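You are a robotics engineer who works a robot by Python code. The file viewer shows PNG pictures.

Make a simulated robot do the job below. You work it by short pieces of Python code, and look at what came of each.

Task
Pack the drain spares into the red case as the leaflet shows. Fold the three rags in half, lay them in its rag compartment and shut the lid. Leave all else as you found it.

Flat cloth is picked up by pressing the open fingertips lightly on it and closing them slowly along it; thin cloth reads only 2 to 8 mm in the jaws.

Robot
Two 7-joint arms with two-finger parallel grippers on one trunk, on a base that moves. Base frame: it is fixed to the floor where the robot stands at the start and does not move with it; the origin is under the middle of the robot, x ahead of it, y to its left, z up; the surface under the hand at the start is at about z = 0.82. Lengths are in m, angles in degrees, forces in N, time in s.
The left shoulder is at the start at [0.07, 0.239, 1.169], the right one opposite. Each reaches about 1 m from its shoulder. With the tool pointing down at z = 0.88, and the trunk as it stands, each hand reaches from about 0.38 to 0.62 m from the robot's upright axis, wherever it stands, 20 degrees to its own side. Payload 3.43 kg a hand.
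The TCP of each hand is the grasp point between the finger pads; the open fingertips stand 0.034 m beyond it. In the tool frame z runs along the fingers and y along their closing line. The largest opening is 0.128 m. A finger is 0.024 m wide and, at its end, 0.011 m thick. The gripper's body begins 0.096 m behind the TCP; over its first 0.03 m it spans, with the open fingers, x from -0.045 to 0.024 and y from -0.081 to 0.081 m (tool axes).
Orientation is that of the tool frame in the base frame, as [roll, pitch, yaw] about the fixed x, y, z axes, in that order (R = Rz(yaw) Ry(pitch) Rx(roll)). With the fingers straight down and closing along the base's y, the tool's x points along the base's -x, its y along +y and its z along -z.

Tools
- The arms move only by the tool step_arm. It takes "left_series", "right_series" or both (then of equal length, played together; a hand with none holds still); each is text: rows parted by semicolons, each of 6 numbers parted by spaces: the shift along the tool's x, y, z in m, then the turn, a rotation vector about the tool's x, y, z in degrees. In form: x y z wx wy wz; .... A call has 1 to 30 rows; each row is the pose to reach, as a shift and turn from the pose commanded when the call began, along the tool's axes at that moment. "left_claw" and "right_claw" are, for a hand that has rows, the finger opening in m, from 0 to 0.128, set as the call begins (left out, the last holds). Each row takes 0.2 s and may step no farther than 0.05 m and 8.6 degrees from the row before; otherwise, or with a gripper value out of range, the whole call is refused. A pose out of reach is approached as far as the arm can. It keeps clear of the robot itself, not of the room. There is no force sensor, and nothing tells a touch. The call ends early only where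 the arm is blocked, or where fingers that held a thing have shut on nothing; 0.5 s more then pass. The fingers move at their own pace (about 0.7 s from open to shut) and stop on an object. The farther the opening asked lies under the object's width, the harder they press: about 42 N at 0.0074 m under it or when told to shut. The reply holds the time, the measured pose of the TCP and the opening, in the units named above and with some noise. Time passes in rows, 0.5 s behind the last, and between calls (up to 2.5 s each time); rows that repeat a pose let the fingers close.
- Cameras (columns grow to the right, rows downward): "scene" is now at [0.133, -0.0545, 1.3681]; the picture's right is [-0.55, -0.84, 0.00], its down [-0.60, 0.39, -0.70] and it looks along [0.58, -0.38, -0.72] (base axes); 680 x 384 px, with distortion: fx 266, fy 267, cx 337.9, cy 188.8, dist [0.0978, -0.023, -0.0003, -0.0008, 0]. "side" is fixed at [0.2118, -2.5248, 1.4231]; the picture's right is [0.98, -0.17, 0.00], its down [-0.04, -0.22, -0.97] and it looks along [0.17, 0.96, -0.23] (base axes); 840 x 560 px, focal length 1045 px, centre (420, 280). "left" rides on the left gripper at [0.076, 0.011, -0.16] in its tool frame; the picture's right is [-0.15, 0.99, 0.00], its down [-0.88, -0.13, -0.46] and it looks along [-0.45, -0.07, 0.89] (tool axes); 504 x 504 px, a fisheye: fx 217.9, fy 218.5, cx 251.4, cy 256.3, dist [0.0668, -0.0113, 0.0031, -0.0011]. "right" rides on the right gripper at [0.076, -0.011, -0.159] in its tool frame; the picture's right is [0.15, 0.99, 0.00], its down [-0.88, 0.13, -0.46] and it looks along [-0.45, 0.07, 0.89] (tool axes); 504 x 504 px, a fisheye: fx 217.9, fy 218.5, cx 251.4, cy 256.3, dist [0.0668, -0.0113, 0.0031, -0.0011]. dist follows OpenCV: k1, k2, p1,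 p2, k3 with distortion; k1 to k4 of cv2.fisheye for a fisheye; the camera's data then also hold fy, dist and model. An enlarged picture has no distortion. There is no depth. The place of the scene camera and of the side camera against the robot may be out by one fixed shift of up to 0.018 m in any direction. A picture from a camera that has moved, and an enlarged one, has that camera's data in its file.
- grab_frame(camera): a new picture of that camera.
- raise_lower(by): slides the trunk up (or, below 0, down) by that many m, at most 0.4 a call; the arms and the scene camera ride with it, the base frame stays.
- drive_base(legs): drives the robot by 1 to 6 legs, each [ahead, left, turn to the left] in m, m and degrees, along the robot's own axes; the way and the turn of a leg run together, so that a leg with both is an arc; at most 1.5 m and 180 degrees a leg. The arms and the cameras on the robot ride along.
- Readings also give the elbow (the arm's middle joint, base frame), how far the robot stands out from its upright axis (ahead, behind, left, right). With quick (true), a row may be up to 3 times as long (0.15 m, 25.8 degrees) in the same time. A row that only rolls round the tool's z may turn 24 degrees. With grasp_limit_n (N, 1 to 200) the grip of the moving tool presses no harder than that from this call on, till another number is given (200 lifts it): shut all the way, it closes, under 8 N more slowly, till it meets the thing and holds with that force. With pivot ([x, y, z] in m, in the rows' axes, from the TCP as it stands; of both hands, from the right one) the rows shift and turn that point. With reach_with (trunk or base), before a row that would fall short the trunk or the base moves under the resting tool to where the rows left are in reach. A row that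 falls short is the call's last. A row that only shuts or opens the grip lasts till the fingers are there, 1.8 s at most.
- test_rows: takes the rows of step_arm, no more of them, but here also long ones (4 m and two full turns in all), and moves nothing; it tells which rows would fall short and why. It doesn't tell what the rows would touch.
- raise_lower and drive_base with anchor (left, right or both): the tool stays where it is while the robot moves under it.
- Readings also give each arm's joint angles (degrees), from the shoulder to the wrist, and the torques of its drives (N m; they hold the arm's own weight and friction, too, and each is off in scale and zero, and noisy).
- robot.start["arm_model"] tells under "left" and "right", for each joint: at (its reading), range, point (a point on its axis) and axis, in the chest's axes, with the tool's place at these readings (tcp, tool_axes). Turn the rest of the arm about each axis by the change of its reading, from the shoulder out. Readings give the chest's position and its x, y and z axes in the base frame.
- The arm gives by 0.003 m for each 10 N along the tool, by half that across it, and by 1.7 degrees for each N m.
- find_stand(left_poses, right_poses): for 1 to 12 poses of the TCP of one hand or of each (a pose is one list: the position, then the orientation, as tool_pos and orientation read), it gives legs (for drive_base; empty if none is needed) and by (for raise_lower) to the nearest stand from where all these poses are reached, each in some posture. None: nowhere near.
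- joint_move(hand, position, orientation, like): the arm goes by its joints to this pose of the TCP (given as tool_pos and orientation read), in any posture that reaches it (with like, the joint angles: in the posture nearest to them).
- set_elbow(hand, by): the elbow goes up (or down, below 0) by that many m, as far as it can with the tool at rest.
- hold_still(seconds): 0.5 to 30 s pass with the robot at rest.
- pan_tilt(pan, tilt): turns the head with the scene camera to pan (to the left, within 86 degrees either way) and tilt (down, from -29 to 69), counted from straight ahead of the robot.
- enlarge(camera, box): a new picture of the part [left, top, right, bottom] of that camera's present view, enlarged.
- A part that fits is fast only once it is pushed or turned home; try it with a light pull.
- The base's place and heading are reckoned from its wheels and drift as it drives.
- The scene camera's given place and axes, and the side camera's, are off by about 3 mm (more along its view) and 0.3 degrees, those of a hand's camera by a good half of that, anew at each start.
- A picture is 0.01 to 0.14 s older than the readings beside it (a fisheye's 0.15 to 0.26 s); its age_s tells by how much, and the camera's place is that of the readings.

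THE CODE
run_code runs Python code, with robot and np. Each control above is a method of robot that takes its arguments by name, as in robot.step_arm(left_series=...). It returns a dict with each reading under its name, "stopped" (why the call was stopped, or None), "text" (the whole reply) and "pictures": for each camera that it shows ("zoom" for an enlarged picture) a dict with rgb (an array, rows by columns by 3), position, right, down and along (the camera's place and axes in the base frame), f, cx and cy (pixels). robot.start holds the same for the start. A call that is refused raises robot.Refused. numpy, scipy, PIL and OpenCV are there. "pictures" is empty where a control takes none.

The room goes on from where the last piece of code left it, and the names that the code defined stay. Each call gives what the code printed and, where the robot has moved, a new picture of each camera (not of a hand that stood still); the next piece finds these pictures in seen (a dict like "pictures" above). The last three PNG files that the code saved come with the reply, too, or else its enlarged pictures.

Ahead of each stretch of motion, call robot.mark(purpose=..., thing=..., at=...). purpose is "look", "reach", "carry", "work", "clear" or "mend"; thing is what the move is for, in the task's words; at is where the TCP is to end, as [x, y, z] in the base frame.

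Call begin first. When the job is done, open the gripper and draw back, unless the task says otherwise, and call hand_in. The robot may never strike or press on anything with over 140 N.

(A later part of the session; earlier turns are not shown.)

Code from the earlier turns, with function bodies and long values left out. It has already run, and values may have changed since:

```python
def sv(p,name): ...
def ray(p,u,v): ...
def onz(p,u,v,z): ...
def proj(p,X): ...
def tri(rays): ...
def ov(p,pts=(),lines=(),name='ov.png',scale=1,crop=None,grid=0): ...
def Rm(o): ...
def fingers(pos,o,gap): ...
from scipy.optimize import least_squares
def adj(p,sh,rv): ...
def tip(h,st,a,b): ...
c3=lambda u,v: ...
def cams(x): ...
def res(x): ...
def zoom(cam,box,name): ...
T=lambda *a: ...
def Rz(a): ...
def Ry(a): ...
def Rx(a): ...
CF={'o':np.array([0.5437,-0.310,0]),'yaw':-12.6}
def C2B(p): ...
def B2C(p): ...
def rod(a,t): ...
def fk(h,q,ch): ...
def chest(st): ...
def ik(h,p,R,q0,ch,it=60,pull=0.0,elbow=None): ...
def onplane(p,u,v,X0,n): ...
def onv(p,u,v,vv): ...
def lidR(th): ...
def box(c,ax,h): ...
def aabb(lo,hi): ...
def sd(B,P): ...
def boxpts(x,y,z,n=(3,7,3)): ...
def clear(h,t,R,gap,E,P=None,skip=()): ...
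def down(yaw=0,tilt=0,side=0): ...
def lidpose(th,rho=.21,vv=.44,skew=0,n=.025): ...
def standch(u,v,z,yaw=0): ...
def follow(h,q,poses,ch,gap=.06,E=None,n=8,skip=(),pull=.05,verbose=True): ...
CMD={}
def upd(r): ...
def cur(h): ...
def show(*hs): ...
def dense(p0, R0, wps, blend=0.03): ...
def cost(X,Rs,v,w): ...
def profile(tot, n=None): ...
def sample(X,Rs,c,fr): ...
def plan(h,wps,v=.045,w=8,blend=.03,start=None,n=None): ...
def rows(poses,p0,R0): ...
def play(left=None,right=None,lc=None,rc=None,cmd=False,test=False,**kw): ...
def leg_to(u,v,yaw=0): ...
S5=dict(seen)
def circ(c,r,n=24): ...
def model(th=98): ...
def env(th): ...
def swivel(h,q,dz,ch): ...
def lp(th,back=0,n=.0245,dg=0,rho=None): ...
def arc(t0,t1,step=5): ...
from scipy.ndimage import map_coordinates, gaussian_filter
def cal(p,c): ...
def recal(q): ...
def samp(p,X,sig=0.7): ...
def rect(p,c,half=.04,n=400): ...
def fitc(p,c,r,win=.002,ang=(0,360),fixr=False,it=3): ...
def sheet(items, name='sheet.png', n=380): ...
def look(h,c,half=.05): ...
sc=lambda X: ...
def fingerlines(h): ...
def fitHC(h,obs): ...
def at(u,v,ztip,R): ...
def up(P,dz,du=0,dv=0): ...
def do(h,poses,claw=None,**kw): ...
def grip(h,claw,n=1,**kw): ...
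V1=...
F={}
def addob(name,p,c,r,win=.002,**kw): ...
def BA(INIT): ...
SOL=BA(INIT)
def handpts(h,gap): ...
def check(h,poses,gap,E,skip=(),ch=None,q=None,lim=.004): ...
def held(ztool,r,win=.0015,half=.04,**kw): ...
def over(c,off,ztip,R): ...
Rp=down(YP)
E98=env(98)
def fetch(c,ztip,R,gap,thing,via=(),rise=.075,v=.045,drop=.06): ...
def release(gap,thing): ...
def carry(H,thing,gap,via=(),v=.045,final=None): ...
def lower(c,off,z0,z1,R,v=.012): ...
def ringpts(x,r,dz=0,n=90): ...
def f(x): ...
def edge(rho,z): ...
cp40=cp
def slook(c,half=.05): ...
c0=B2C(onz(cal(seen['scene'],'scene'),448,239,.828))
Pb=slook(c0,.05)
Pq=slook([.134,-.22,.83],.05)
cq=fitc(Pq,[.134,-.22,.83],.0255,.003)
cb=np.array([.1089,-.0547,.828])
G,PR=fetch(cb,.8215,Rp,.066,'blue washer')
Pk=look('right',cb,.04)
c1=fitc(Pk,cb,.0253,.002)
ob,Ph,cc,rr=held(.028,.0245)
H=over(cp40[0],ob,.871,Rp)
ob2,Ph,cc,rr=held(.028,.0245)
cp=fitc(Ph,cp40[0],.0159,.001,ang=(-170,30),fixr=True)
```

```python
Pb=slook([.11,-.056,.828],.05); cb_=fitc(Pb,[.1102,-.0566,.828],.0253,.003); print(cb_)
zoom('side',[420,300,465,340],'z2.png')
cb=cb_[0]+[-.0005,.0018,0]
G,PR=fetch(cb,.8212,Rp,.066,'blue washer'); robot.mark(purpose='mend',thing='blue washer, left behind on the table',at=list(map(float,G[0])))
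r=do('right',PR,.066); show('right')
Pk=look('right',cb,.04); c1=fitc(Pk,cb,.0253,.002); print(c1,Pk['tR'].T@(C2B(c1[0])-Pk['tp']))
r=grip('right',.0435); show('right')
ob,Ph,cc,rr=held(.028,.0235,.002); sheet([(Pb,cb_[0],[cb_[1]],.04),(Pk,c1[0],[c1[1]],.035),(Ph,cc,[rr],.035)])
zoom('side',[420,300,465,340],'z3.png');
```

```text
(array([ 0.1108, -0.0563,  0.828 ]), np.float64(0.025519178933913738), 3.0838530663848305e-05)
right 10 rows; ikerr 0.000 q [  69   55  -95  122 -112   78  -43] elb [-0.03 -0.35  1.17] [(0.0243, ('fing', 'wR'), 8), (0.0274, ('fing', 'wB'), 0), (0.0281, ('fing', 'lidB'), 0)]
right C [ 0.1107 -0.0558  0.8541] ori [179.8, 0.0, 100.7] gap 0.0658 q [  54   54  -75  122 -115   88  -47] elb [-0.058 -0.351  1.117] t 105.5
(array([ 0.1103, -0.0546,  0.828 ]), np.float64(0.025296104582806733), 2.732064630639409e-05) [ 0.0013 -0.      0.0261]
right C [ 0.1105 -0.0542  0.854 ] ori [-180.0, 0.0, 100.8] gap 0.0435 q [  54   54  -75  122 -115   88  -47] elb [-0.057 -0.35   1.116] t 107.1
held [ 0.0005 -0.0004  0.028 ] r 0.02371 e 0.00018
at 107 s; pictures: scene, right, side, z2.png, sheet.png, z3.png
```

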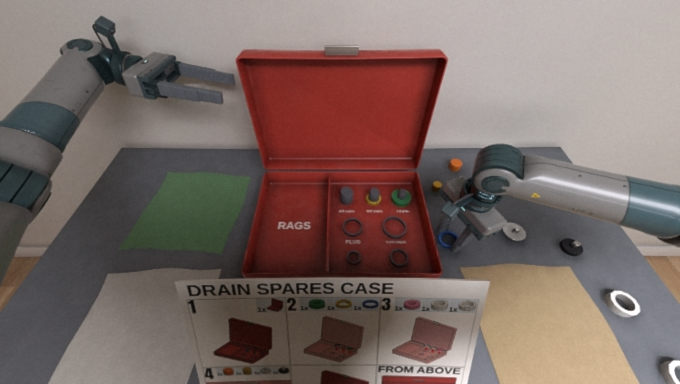

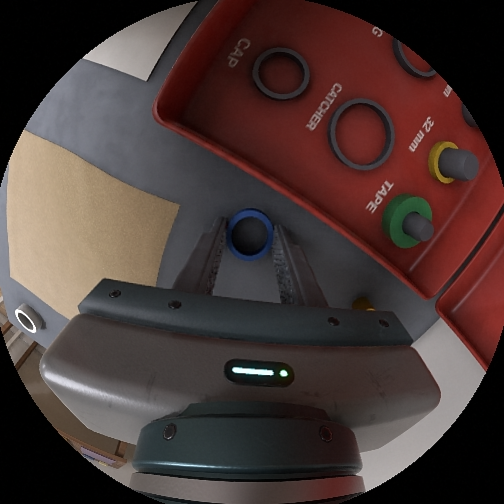

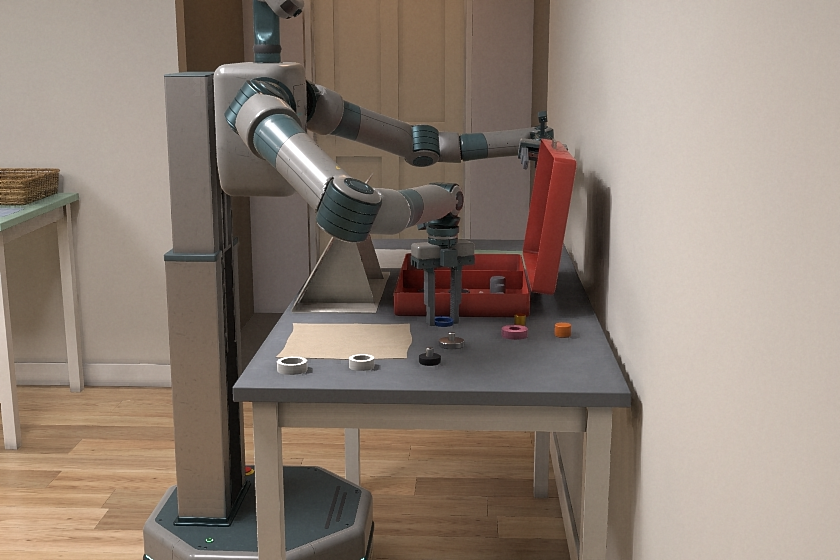

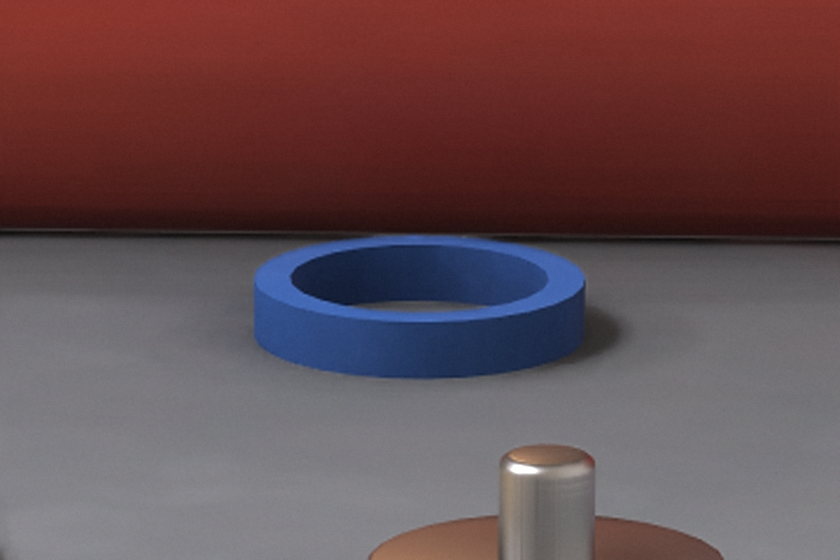

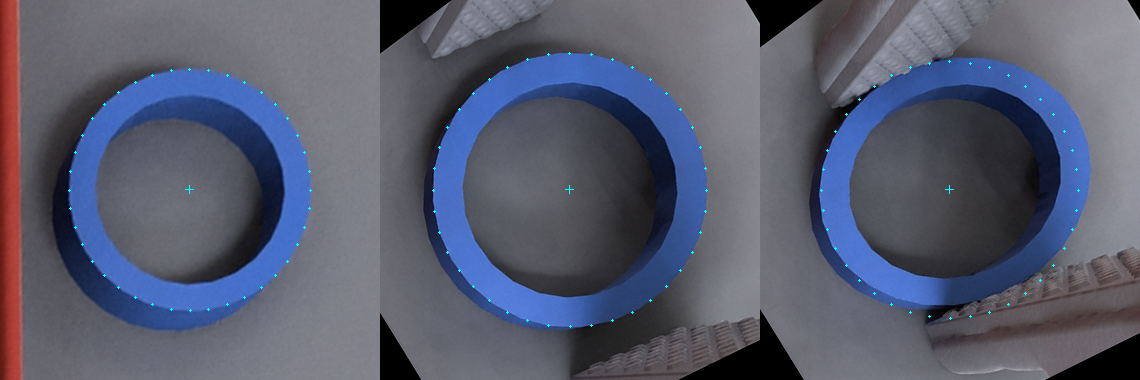

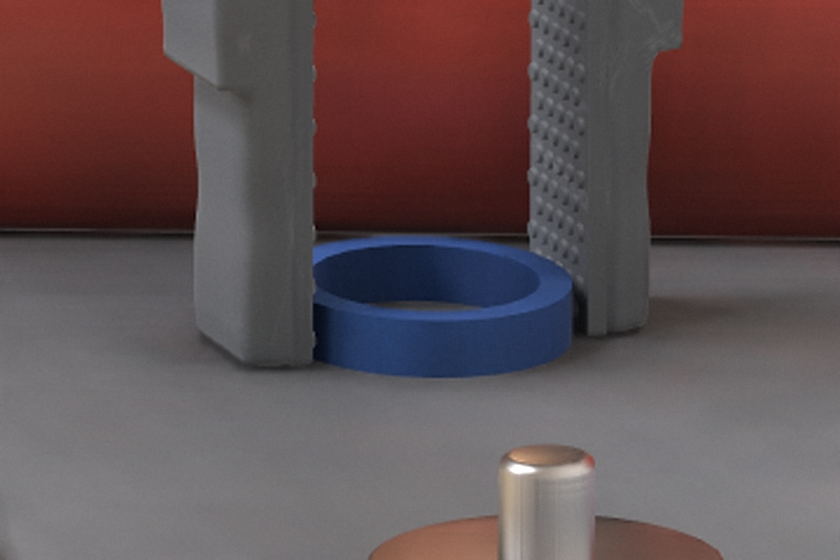

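```python
def fite(p,c,R,a,b,win=.0012,it=3):
    # ellipse with axes along the tool's x (a) and y (b)
    ex=B2C(CF['o']+R[:,0])[:2]; ey=B2C(CF['o']+R[:,1])[:2]; c=np.array(c,float); A=np.linspace(0,2*np.pi,72,endpoint=False)
    for k in range(it):
        pts=[];W=[]; t=np.linspace(-win,win,41)
        for an in A:
            q=np.outer((a+t)*np.cos(an),ex)+np.outer((b+t)*np.sin(an),ey)+c[:2]; I=samp(p,C2B(np.c_[q,np.full(41,c[2])]))
            g=np.linalg.norm(gaussian_filter(np.gradient(I,axis=0),(1.5,0)),axis=1); j=g[2:-2].argmax()+2; pts.append(q[j]); W.append(g[j])
        pts=np.array(pts);W=np.sqrt(np.array(W)/max(W))
        s=least_squares(lambda x:W*(np.hypot((pts-x[:2])@ex/x[2],(pts-x[:2])@ey/x[3])-1)*a,[c[0],c[1],a,b],loss='cauchy',f_scale=.0002,x_scale=.001)
        c[:2]=s.x[:2];a,b=s.x[2:]
    return c,a,b,float(np.median(abs(s.fun))),float(np.median(W))
def isblue(P,c,r):
    I=samp(P,np.array(circ(c,r))); return float(np.mean(I[:,2]>1.3*I[:,0]))
robot.mark(purpose='carry',thing='blue washer, onto the 40 mm peg',at=list(map(float,H[0])))
r=do('right',plan('right',[up(CMD['right'],.04)],v=.02,start=CMD['right']),cmd=True); show('right')
p,R=cur('right'); c=B2C(p+R@[.001,0,.026]); Ph=look('right',c,.04); e=fite(Ph,c,R,.0252,.0218,.002); print(e, R.T@(C2B(e[0])-p))
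sheet([(Ph,e[0],[e[1],e[2]],.035)]); zoom('side',[420,280,465,340],'z3.png');
```

```text
right C [ 0.1105 -0.0548  0.8933] ori [179.8, -0.1, 100.8] gap 0.0437 q [  58   55  -73  125 -111   92  -46] elb [-0.054 -0.354  1.133] t 108.2
(array([ 0.1107, -0.0541,  0.8673]), np.float64(0.025029651288851686), np.float64(0.02199649834928568), 6.46870368057895e-05, 0.616267454719239) [0.0006 0.0003 0.026 ]
at 108 s; pictures: scene, right, side, sheet.png, z3.png
```

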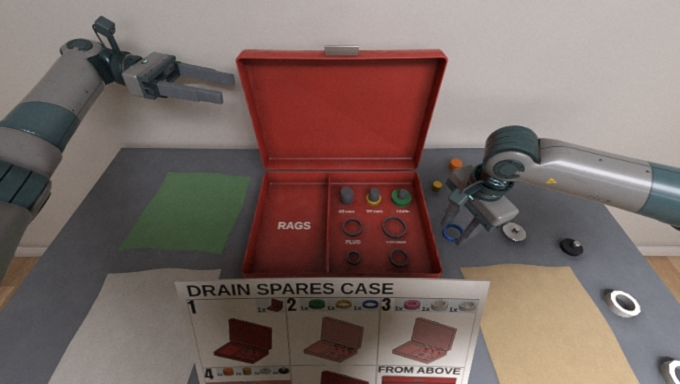

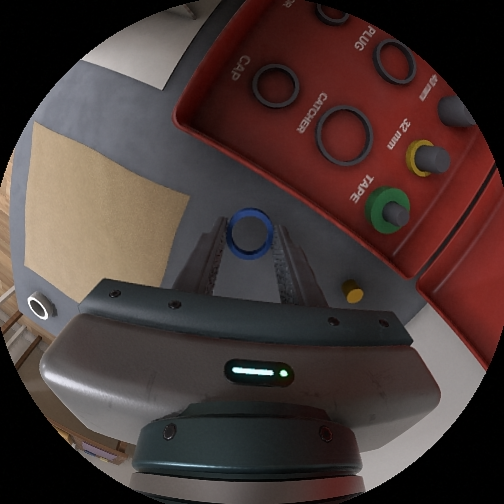

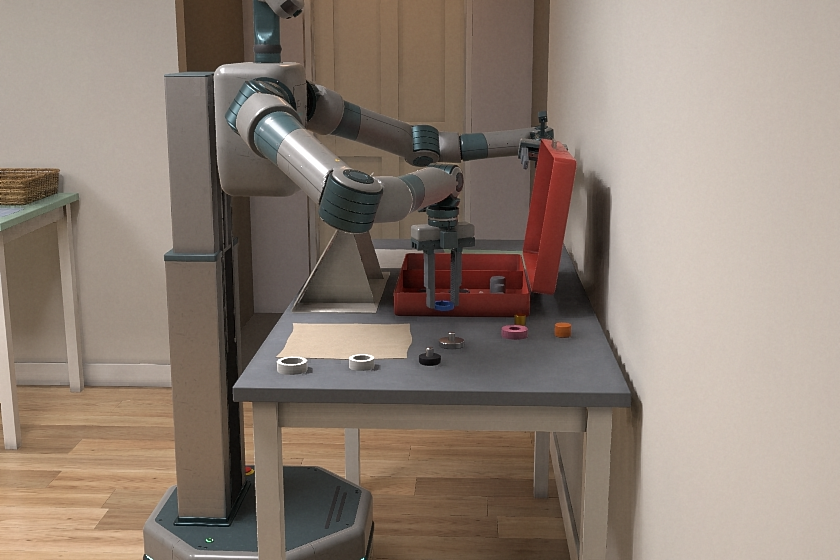

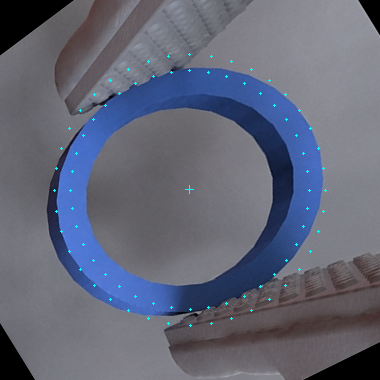

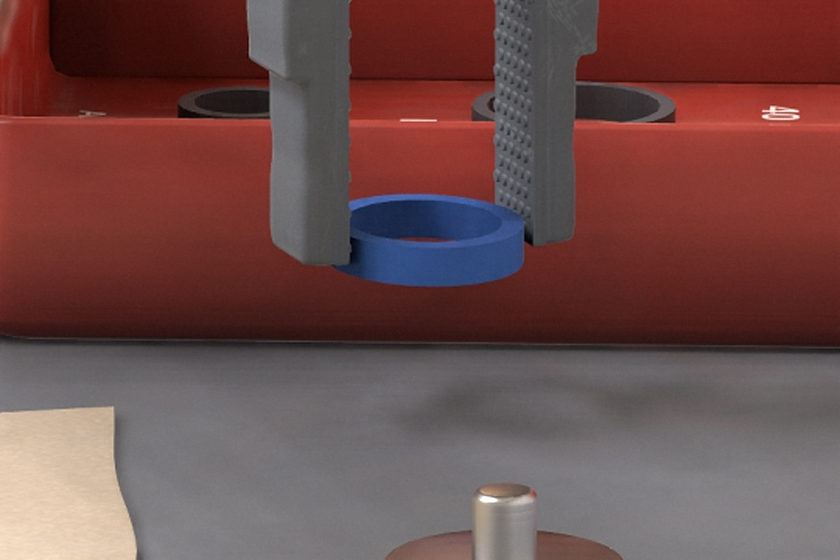

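```python
ob=np.array([.0006,.0003,0])
H=over(cp40[0],ob,.8705,Rp)
p0,R0=CMD['right']
PR=[CMD['right']]+plan('right',[up((p0,R0),.045)+(.03,),up(H,.035)+(.025,),H],v=.04,start=CMD['right'])
check('right',PR,.045,E98,skip=['table'])
r=do('right',PR,.040,cmd=True); show('right'); print('err',B2C(cur('right')[0])-B2C(H[0]))
p,R=cur('right'); c=B2C(p+R@[.001,0,.029]); Ph=look('right',c,.04); e=fite(Ph,c,R,.0252,.0202,.002); print(e, R.T@(C2B(e[0])-p))
cp=fitc(Ph,cp40[0],.0159,.001,ang=(-170,30),fixr=True); print(cp)
sheet([(Ph,cp[0],[cp[1]],.03),(Ph,e[0],[e[1],e[2]],.035)]); zoom('side',[478,255,522,293],'z2.png');
```

```text
right 12 rows; ikerr 0.000 q [  80   17  -96   92 -100   81  -37] elb [ 0.13 -0.11  1.2 ] [(0.0234, ('fing', 'div'), 11), (0.0243, ('fing', 'wB'), 11), (0.0298, ('fing', 'lidB'), 11)]
right C [0.2346 0.2037 0.9049] ori [-180.0, 0.0, 100.8] gap 0.0405 q [  67   16  -77   93 -112   97  -40] elb [ 0.102 -0.109  1.114] t 111.4
err [-0.0005  0.0012  0.0004]
(array([0.2346, 0.2047, 0.8759]), np.float64(0.024673932170202362), np.float64(0.02048896836199778), 7.739849930627203e-05, 0.8347223218749162) [0.001  0.0004 0.029 ]
(array([0.235 , 0.2038, 0.863 ]), 0.0159, 0.0002106132496871462)
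at 111 s; pictures: scene, right, side, sheet.png, z2.png
```

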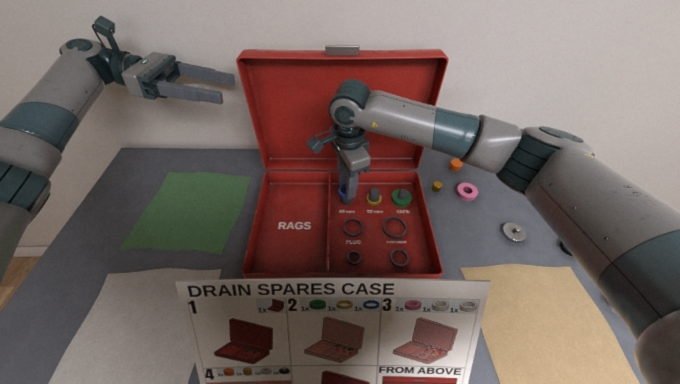

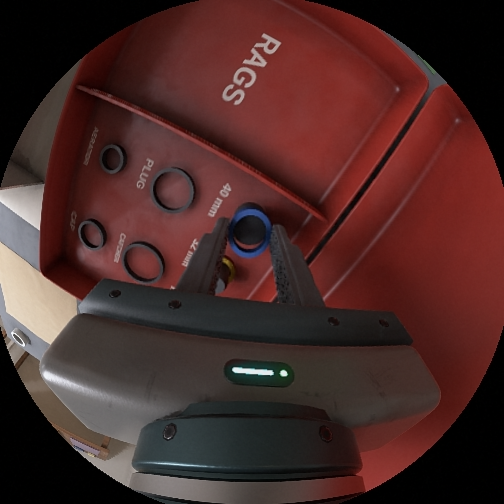

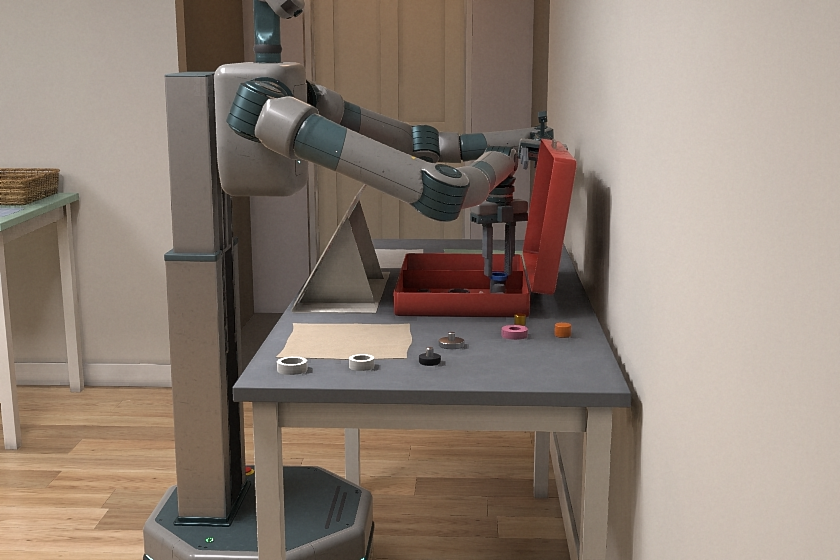

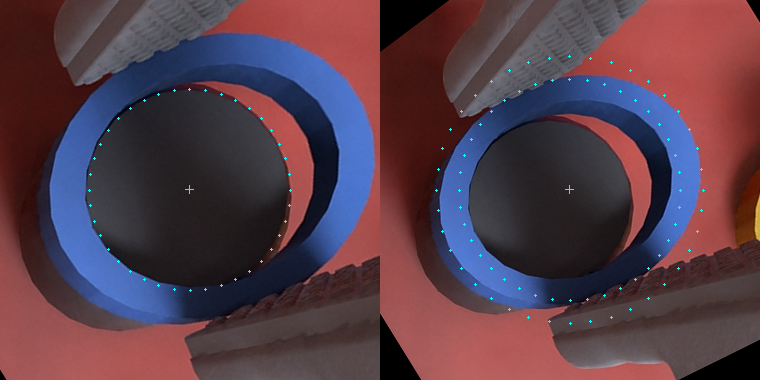

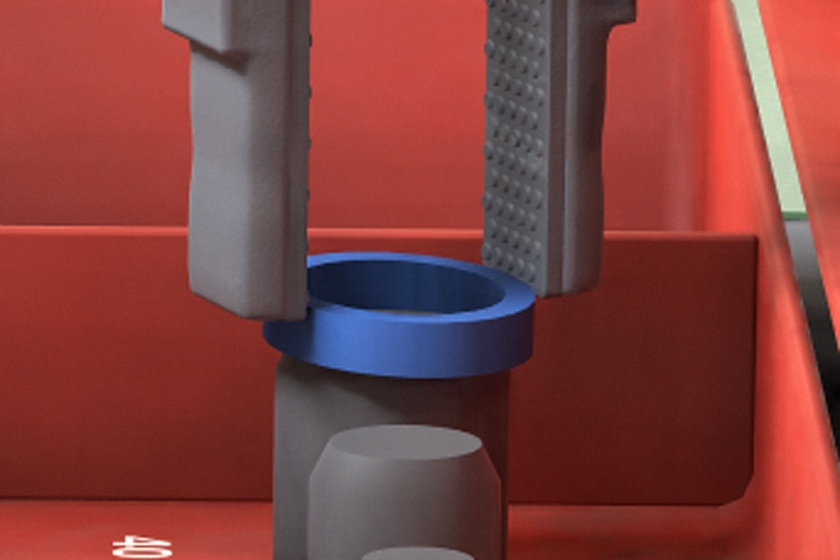

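```python
robot.mark(purpose='clear',thing='blue washer',at=list(map(float,cur('right')[0])))
r=grip('right',.066); show('right')
zoom('right',[205,190,295,280],'z2.png');zoom('side',[478,255,522,293],'z1.png'); zoom('left',[265,225,320,280],'z3.png');
```

```text
right C [0.2346 0.2027 0.9048] ori [-180.0, 0.0, 100.8] gap 0.0665 q [  67   16  -77   93 -112   97  -40] elb [ 0.102 -0.11   1.115] t 113.1
at 113 s; pictures: scene, right, side, z2.png, z1.png, z3.png
```

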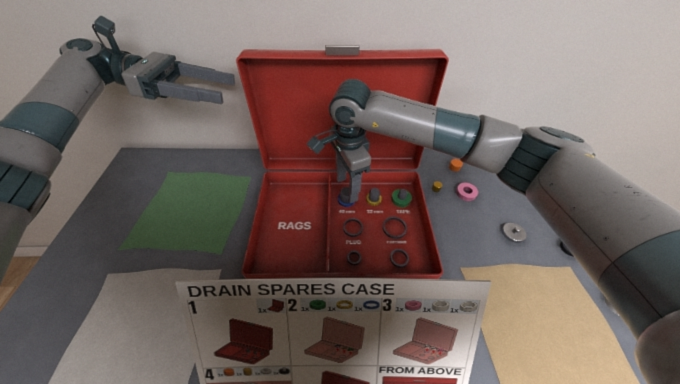

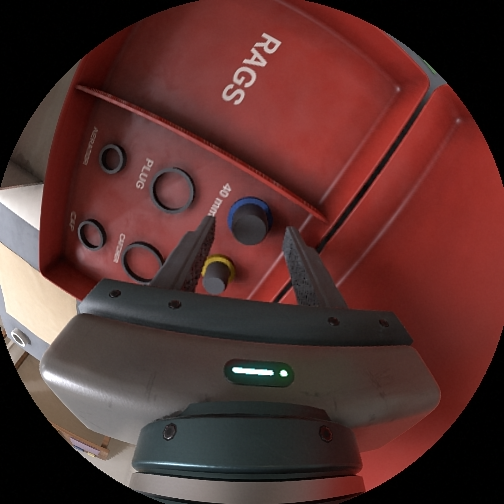

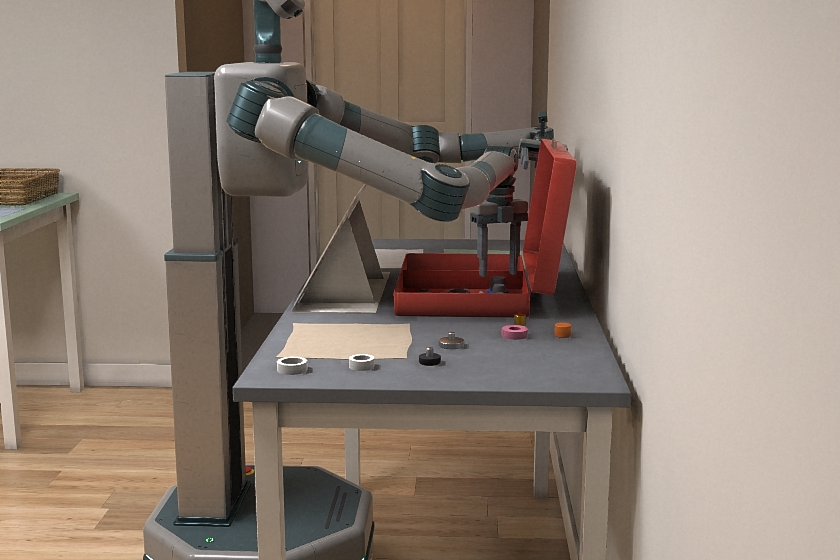

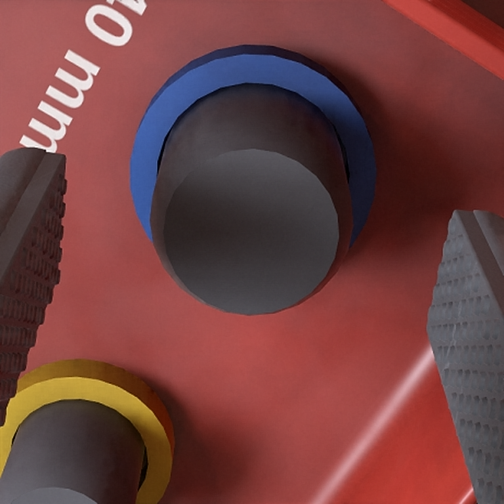

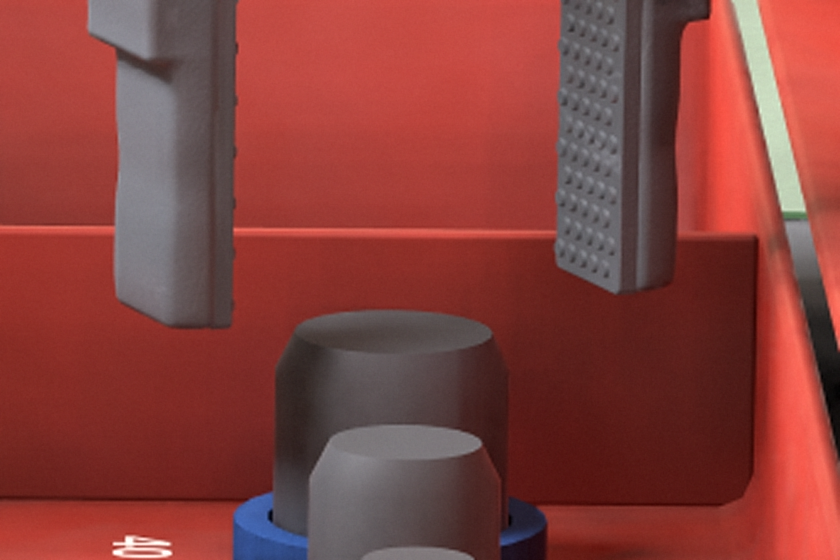

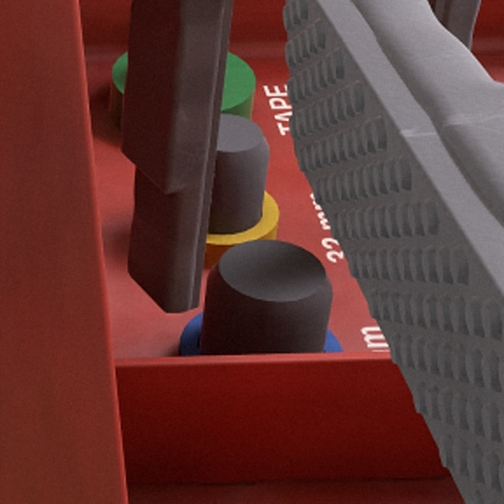

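```python
F['p40']=(np.array([.2351,.2034,.863]),.016)
Pp=recal(V1['pink']); cpk=fitc(Pp,[.261,-.142,.835],.027,.003,ang=(-20,170)); print(cpk)
Ps=slook([.26,-.142,.835],.04); cps=fitc(Ps,[.262,-.144,.835],.027,.003); print(cps)
Pa=recal(V1['aer']); caer=fitc(Pa,[.276,-.061,.842],.012,.003); print(caer)
sheet([(Pp,cpk[0],[cpk[1]],.04),(Ps,cps[0],[cps[1]],.04),(Pa,caer[0],[caer[1]],.03)])
assert np.linalg.norm(cpk[0]-cps[0])<.004
G,PR=fetch(cpk[0],.8228,Rp,.072,'pink tape',via=[at(.205,0,.905,Rp)])
r=do('right',PR,.072); show('right')
Pk=look('right',cpk[0],.04); c1=fitc(Pk,cpk[0],.0269,.002); print(c1,Pk['tR'].T@(C2B(c1[0])-Pk['tp']))
```

```text
(array([ 0.2618, -0.1416,  0.835 ]), np.float64(0.026828726798952797), 3.182432782799007e-05)
(array([ 0.2635, -0.1432,  0.835 ]), np.float64(0.027002906912028245), 4.580449834981035e-05)
(array([ 0.2763, -0.0599,  0.842 ]), np.float64(0.011699257231533547), 4.1926767272867594e-05)
right 12 rows; ikerr 0.000 q [  74   51  -93   90 -100   75  -72] elb [-0.   -0.33  1.19] [(0.0243, ('fing', 'lidB'), 0), (0.0244, ('fing', 'wB'), 0), (0.0261, ('body', 'lidR'), 6)]
right C [ 0.2609 -0.1426  0.8554] ori [179.6, -0.2, 100.3] gap 0.0715 q [  61   50  -72   92 -108   84  -74] elb [-0.024 -0.332  1.134] t 116.3
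(array([ 0.2623, -0.1416,  0.835 ]), np.float64(0.026802741945002925), 2.9699986815318535e-05) [0.0003 0.0015 0.0204]
at 116 s; pictures: scene, right, side, sheet.png
```

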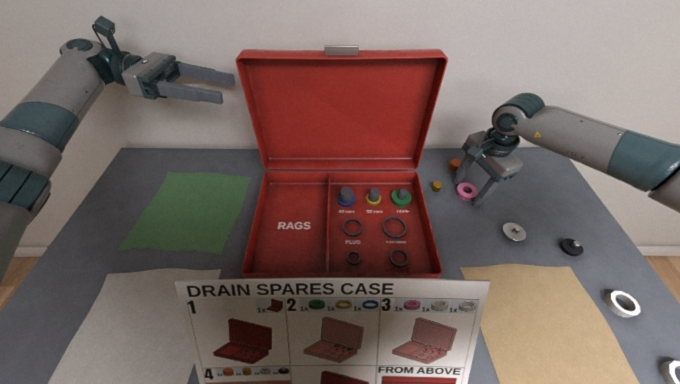

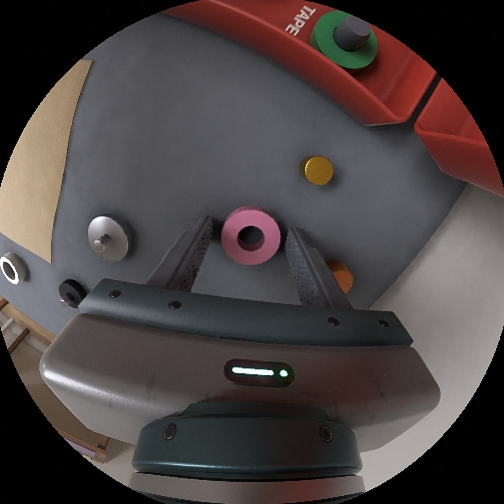

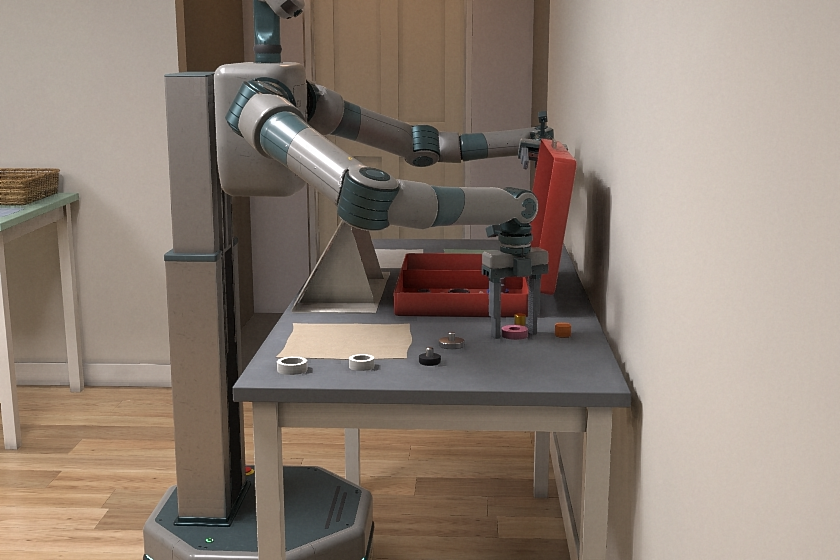

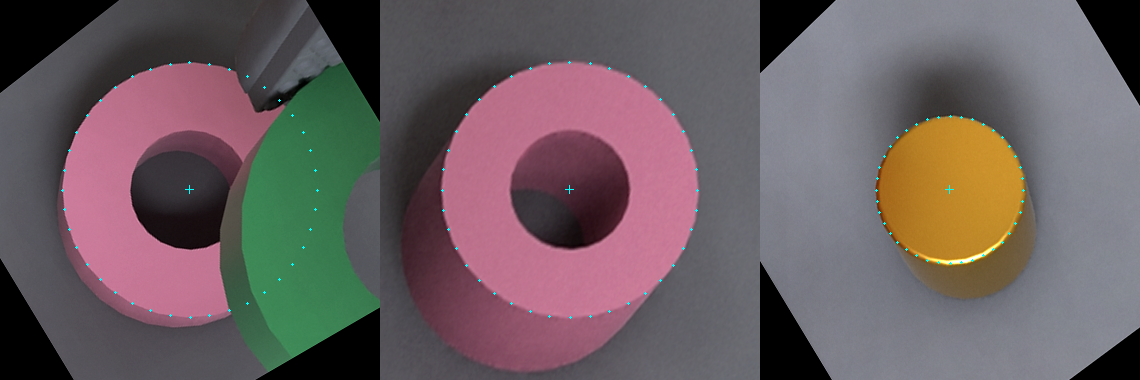

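```python
Pa=look('right',caer[0],.03); caer2=fitc(Pa,caer[0],.0118,.002); print(caer2)
r=grip('right',.049); show('right'); zg=B2C(cur('right')[0])[2]
op,Ph,cc,rr=held(zg-.835,.0126)
F['p3']=(np.array([.2355,.0479,.863]),.0085)
H=over(F['p3'][0],op,.872,Rp)
r=carry(H,'pink tape, onto the TAPE peg',.054,via=[at(.205,0,.905,Rp)]); show('right'); print('err',B2C(cur('right')[0])-B2C(H[0]))
op2,Ph,cc,rr=held(zg-.835,.0126); print(cc)
cp=fitc(Ph,F['p3'][0],.0085,.001,ang=(-130,20),fixr=True); print(cp)
sheet([(Ph,F['p3'][0],[F['p3'][1]],.02),(Ph,cc,[rr],.03)])
```

```text
(array([ 0.2767, -0.0602,  0.842 ]), np.float64(0.011693565525763953), 4.6060924988115375e-05)
right C [ 0.261  -0.1412  0.8553] ori [179.7, -0.2, 100.3] gap 0.0526 q [  61   50  -72   91 -108   84  -74] elb [-0.023 -0.331  1.134] t 117.9
held [-0.001   0.0005  0.0203] r 0.01251 e 0.00002
right 9 rows; ikerr 0.000 q [  77   36  -91  101 -102   84  -47] elb [ 0.07 -0.24  1.19] [(0.0187, ('fing', 'wR'), 8), (0.0207, ('fing', 'wB'), 8), (0.0254, ('body', 'lidR'), 5)]
right C [0.2345 0.049  0.9058] ori [179.7, -0.2, 100.4] gap 0.0526 q [  65   35  -74  102 -110   95  -49] elb [ 0.052 -0.24   1.124] t 120.8
err [-0.      0.0004 -0.0002]
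held [-0.0009  0.0006  0.0203] r 0.01250 e 0.00003
[0.2355 0.0486 0.8855]
(array([0.2354, 0.048 , 0.863 ]), 0.0085, 6.360890308834924e-05)
at 121 s; pictures: scene, right, side, sheet.png
```

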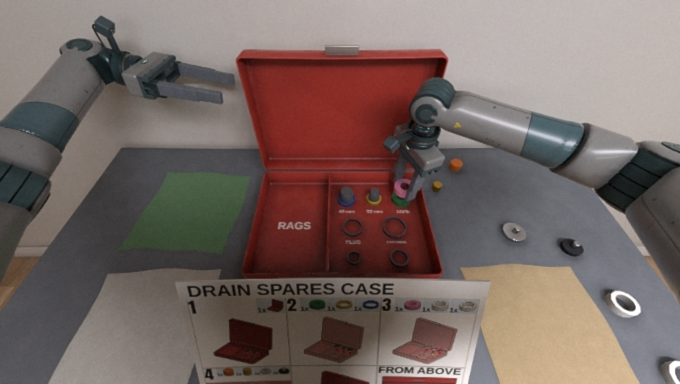

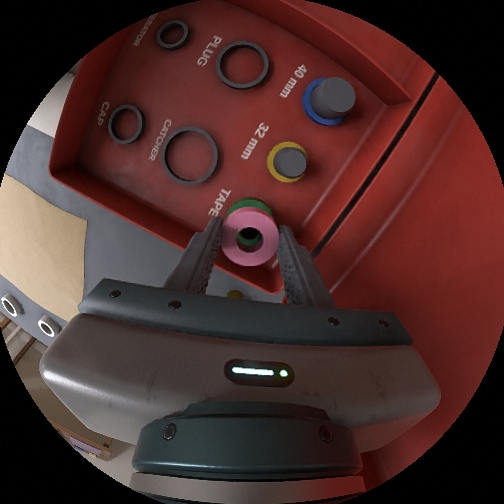

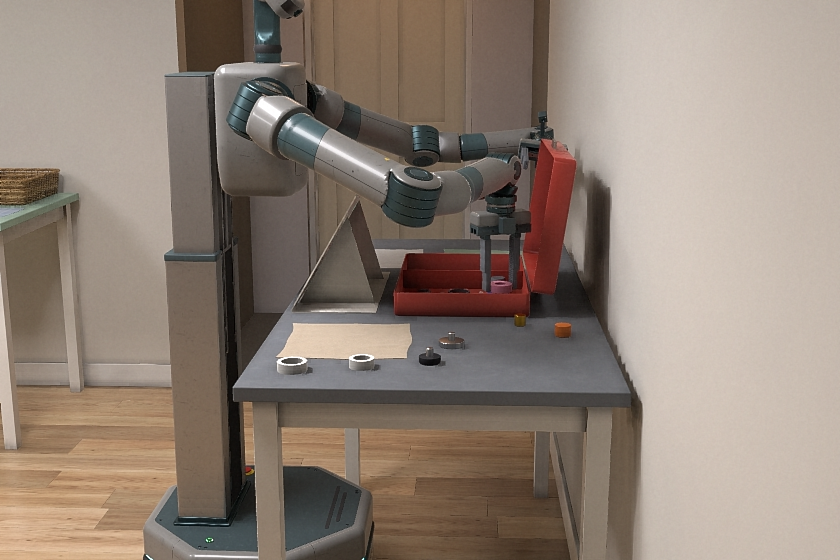

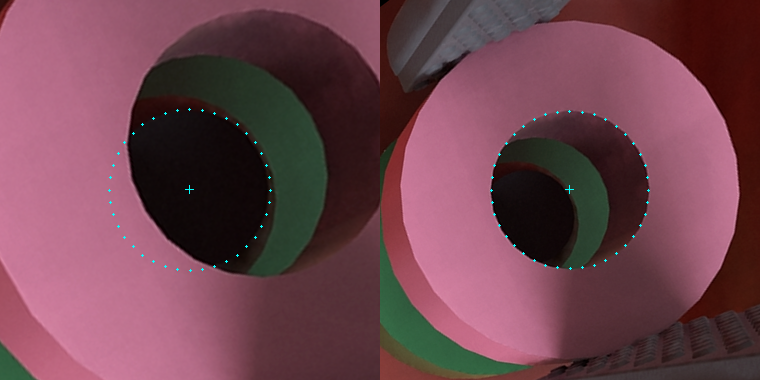

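```python
r=lower(cp[0],op2,.866,.8408,Rp)
_,Ph,cc,rr=held(zg-.835,.0268); print(cc)
q=dict(S5['right']); q=recal(dict(raw=S5['right'],hand='right',tp=C2B([.0243,-.2592,1.0753]),tR=Rm([180,-.1,167.8])))
cn1=fitc(q,B2C(onz(q,195,155,.837)),.016,.003); cn2=fitc(q,B2C(onz(q,189,85,.837)),.02,.003); print(cn1,cn2)
Ps=slook(cn1[0],.04); cns=fitc(Ps,cn1[0],.016,.003); print(cns)
sheet([(Ph,cc,[rr],.04),(q,cn1[0],[cn1[1]],.04),(q,cn2[0],[cn2[1]],.04),(Ps,cns[0],[cns[1]],.04)])
zoom('side',[265,335,385,385],'z1.png');
```

```text
right C [0.2341 0.048  0.8761] ori [179.8, 0.2, 100.4] gap 0.0526 q [  63   35  -75  100 -112   92  -50] elb [ 0.047 -0.237  1.111] t 122.1
err [-0.0005 -0.0006  0.0013]
held [-0.001   0.0006  0.0203] r 0.02681 e 0.00003
[0.2351 0.0473 0.8558]
(array([-0.0314, -0.3668,  0.837 ]), np.float64(0.015864162064833317), 0.00030241508187481346) (array([-0.1573, -0.3929,  0.837 ]), np.float64(0.019855189007714852), 0.00027855317215496505)
(array([-0.0295, -0.3699,  0.837 ]), np.float64(0.016402720708953704), 4.018342948184384e-05)
at 122 s; pictures: scene, right, side, sheet.png, z1.png
```

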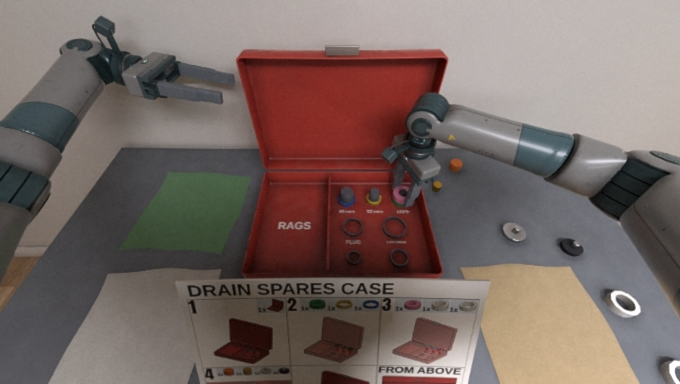

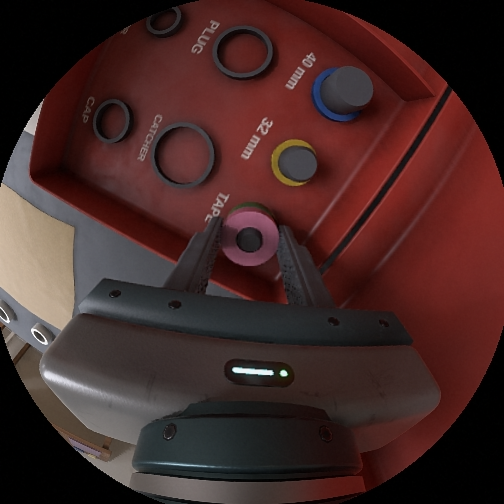

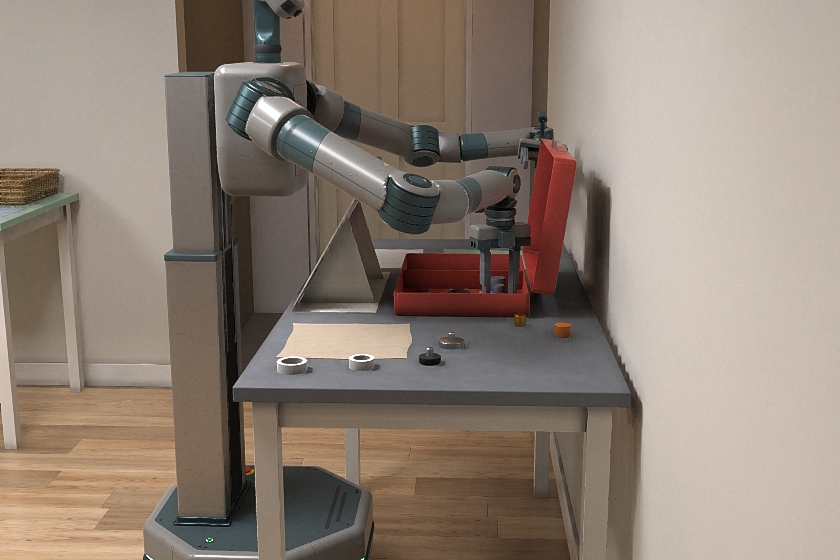

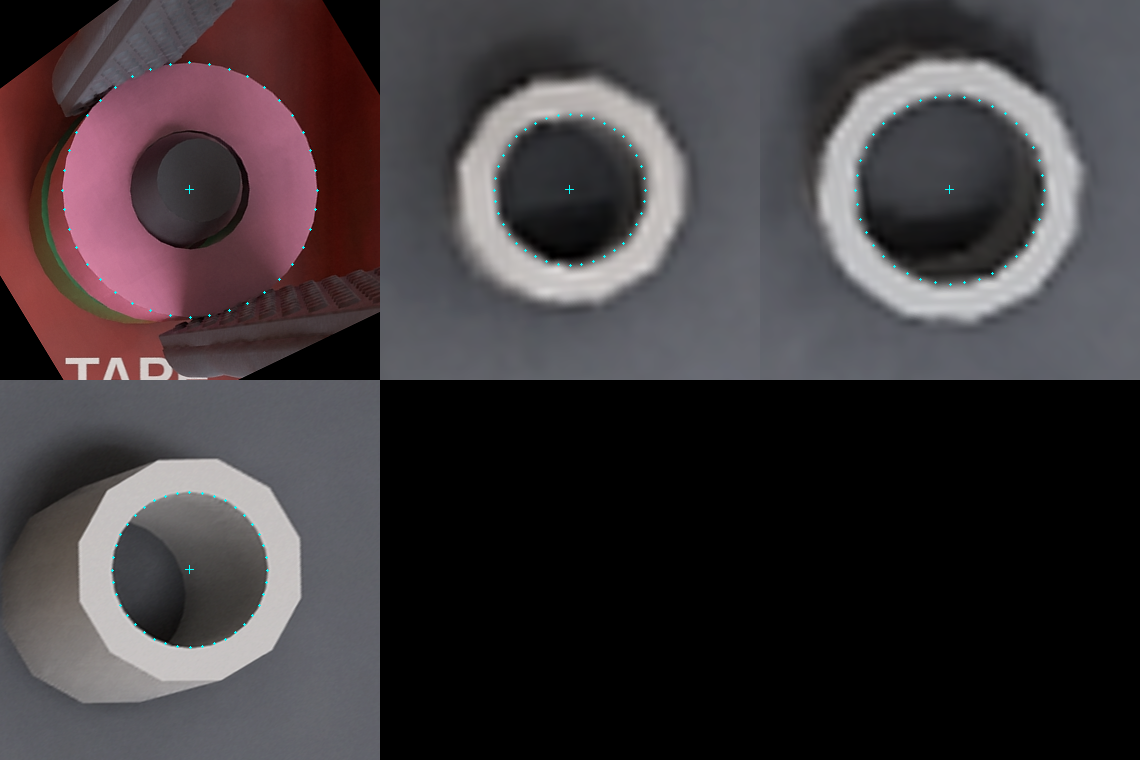

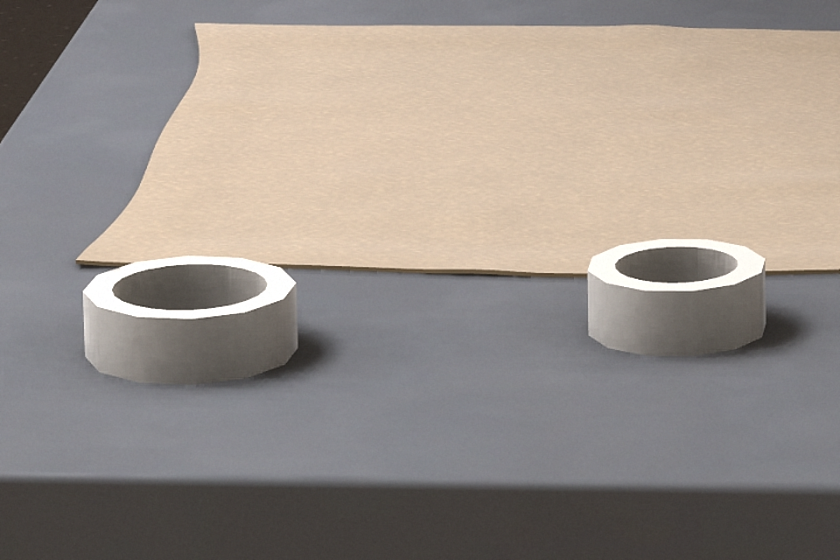

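```python
r=release(.063,'pink tape')
cn=np.array([-.031,-.3672,.838])
G,PR=fetch(cn,.8235,down(-60),.063,'small white nut',via=[at(.205,0,.905,Rp)])
play(right=PR,test=True)
r=do('right',PR,cmd=True); show('right')
Pk=look('right',cn,.04); c1=fitc(Pk,cn,.0162,.002); print(c1,Pk['tR'].T@(C2B(c1[0])-Pk['tp']))
Pn2=look('right',cn2[0],.04); c2=fitc(Pn2,cn2[0]+[0,0,.001],.0202,.002); print(c2)
Ppl=look('right',[.093,-.33,.832],.04)
sheet([(Pk,c1[0],[c1[1]],.04),(Pn2,c2[0],[c2[1]],.04),(Ppl,[.093,-.33,.832],[.021],.04)])
```

```text
right 16 rows; ikerr 0.000 q [  55   97  -90  116 -103   57  -97] elb [-0.3  -0.45  1.28] [(0.0156, ('fing', 'wR'), 0), (0.0171, ('fing', 'wB'), 0), (0.0226, ('fing', 'lidB'), 0)]
every row is in reach
right C [-0.0326 -0.3664  0.8574] ori [180.0, 0.1, 107.0] gap 0.0626 q [  43   97  -80  117 -103   56  -95] elb [-0.298 -0.452  1.291] t 127.1
(array([-0.0307, -0.3645,  0.838 ]), np.float64(0.016157081212109386), 3.166115154992677e-05) [0.0008 0.0026 0.0194]
(array([-0.1557, -0.3902,  0.838 ]), np.float64(0.02005274748914632), 3.956356651869034e-05)
at 127 s; pictures: scene, right, side, sheet.png
```

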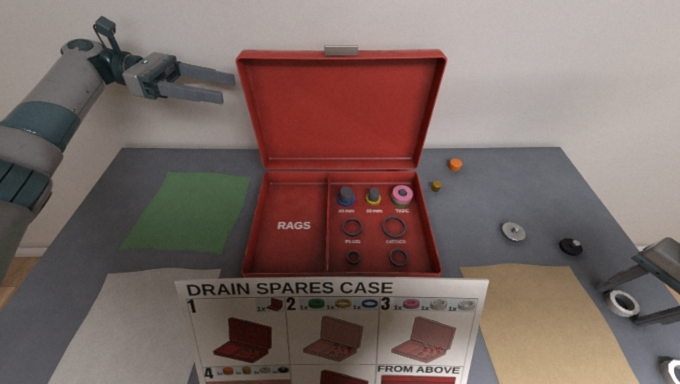

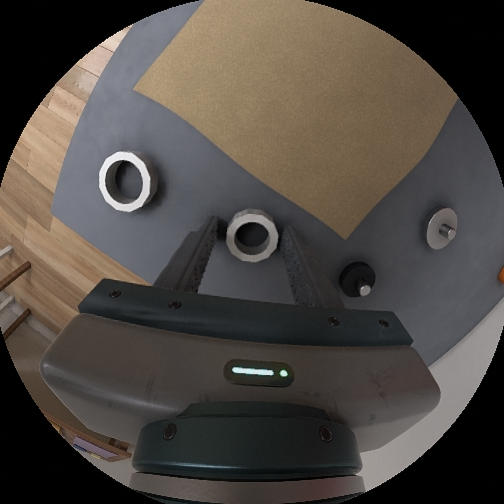

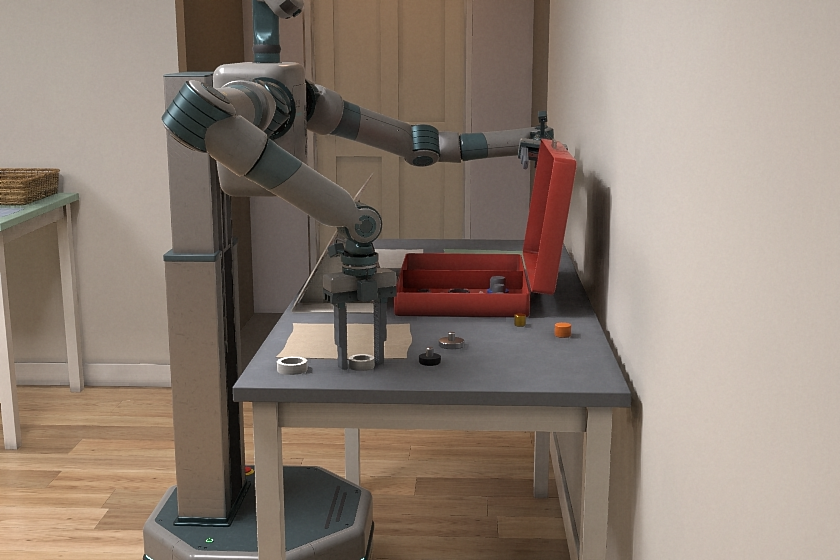

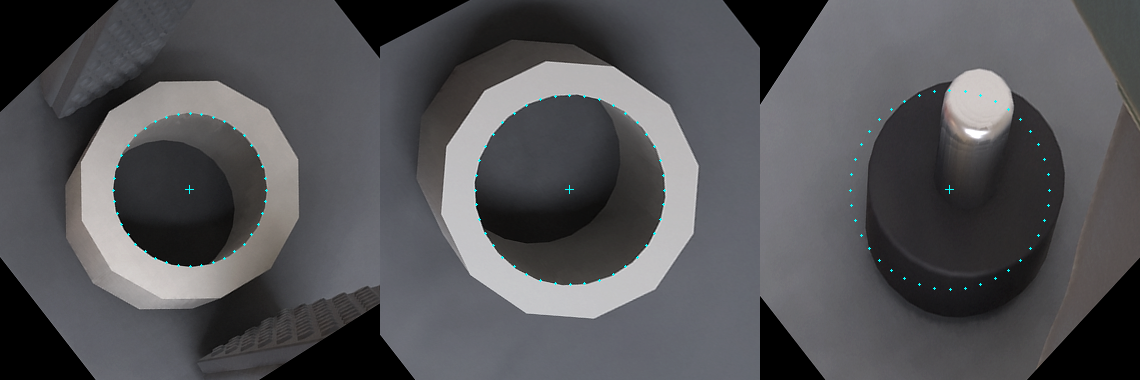

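```python
cn2=c2
r=grip('right',.0415); show('right'); zg=B2C(cur('right')[0])[2]
on,Ph,cc,rr=held(zg-.838,.0162)
F['p32']=(np.array([.2354,.1253,.863]),.012)
H=over(F['p32'][0],on,.873,Rp)
r=carry(H,'small white nut, onto the 32 mm peg',.047); show('right'); print('err',B2C(cur('right')[0])-B2C(H[0]))
on2,Ph,cc,rr=held(zg-.838,.0162); print(cc)
cp=fitc(Ph,F['p32'][0],.012,.001,ang=(-140,20),fixr=True); print(cp)
sheet([(Ph,cp[0],[cp[1]],.02),(Ph,cc,[rr],.03)])
```

```text
right C [-0.0326 -0.3667  0.8574] ori [-179.9, -0.1, 107.0] gap 0.0458 q [  43   97  -79  117 -103   56  -95] elb [-0.297 -0.452  1.291] t 128.4
held [-0.      0.0006  0.0194] r 0.01616 e 0.00003
right 16 rows; ikerr 0.000 q [  77   27  -91   97 -103   85  -41] elb [ 0.1  -0.18  1.18] [(0.0237, ('fing', 'wB'), 15), (0.0293, ('fing', 'lidB'), 15), (0.03, ('fing', 'wR'), 10)]
right C [0.2346 0.1243 0.9063] ori [-179.8, 0.1, 100.2] gap 0.0458 q [  66   26  -75   98 -111   97  -44] elb [ 0.08  -0.178  1.115] t 133.0
err [-0.0002 -0.0008 -0.0007]
held [0.0001 0.0004 0.0194] r 0.01617 e 0.00002
[0.235  0.1244 0.8869]
(array([0.2342, 0.1256, 0.863 ]), 0.012, 0.00015198592667011972)
at 133 s; pictures: scene, right, side, sheet.png
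```

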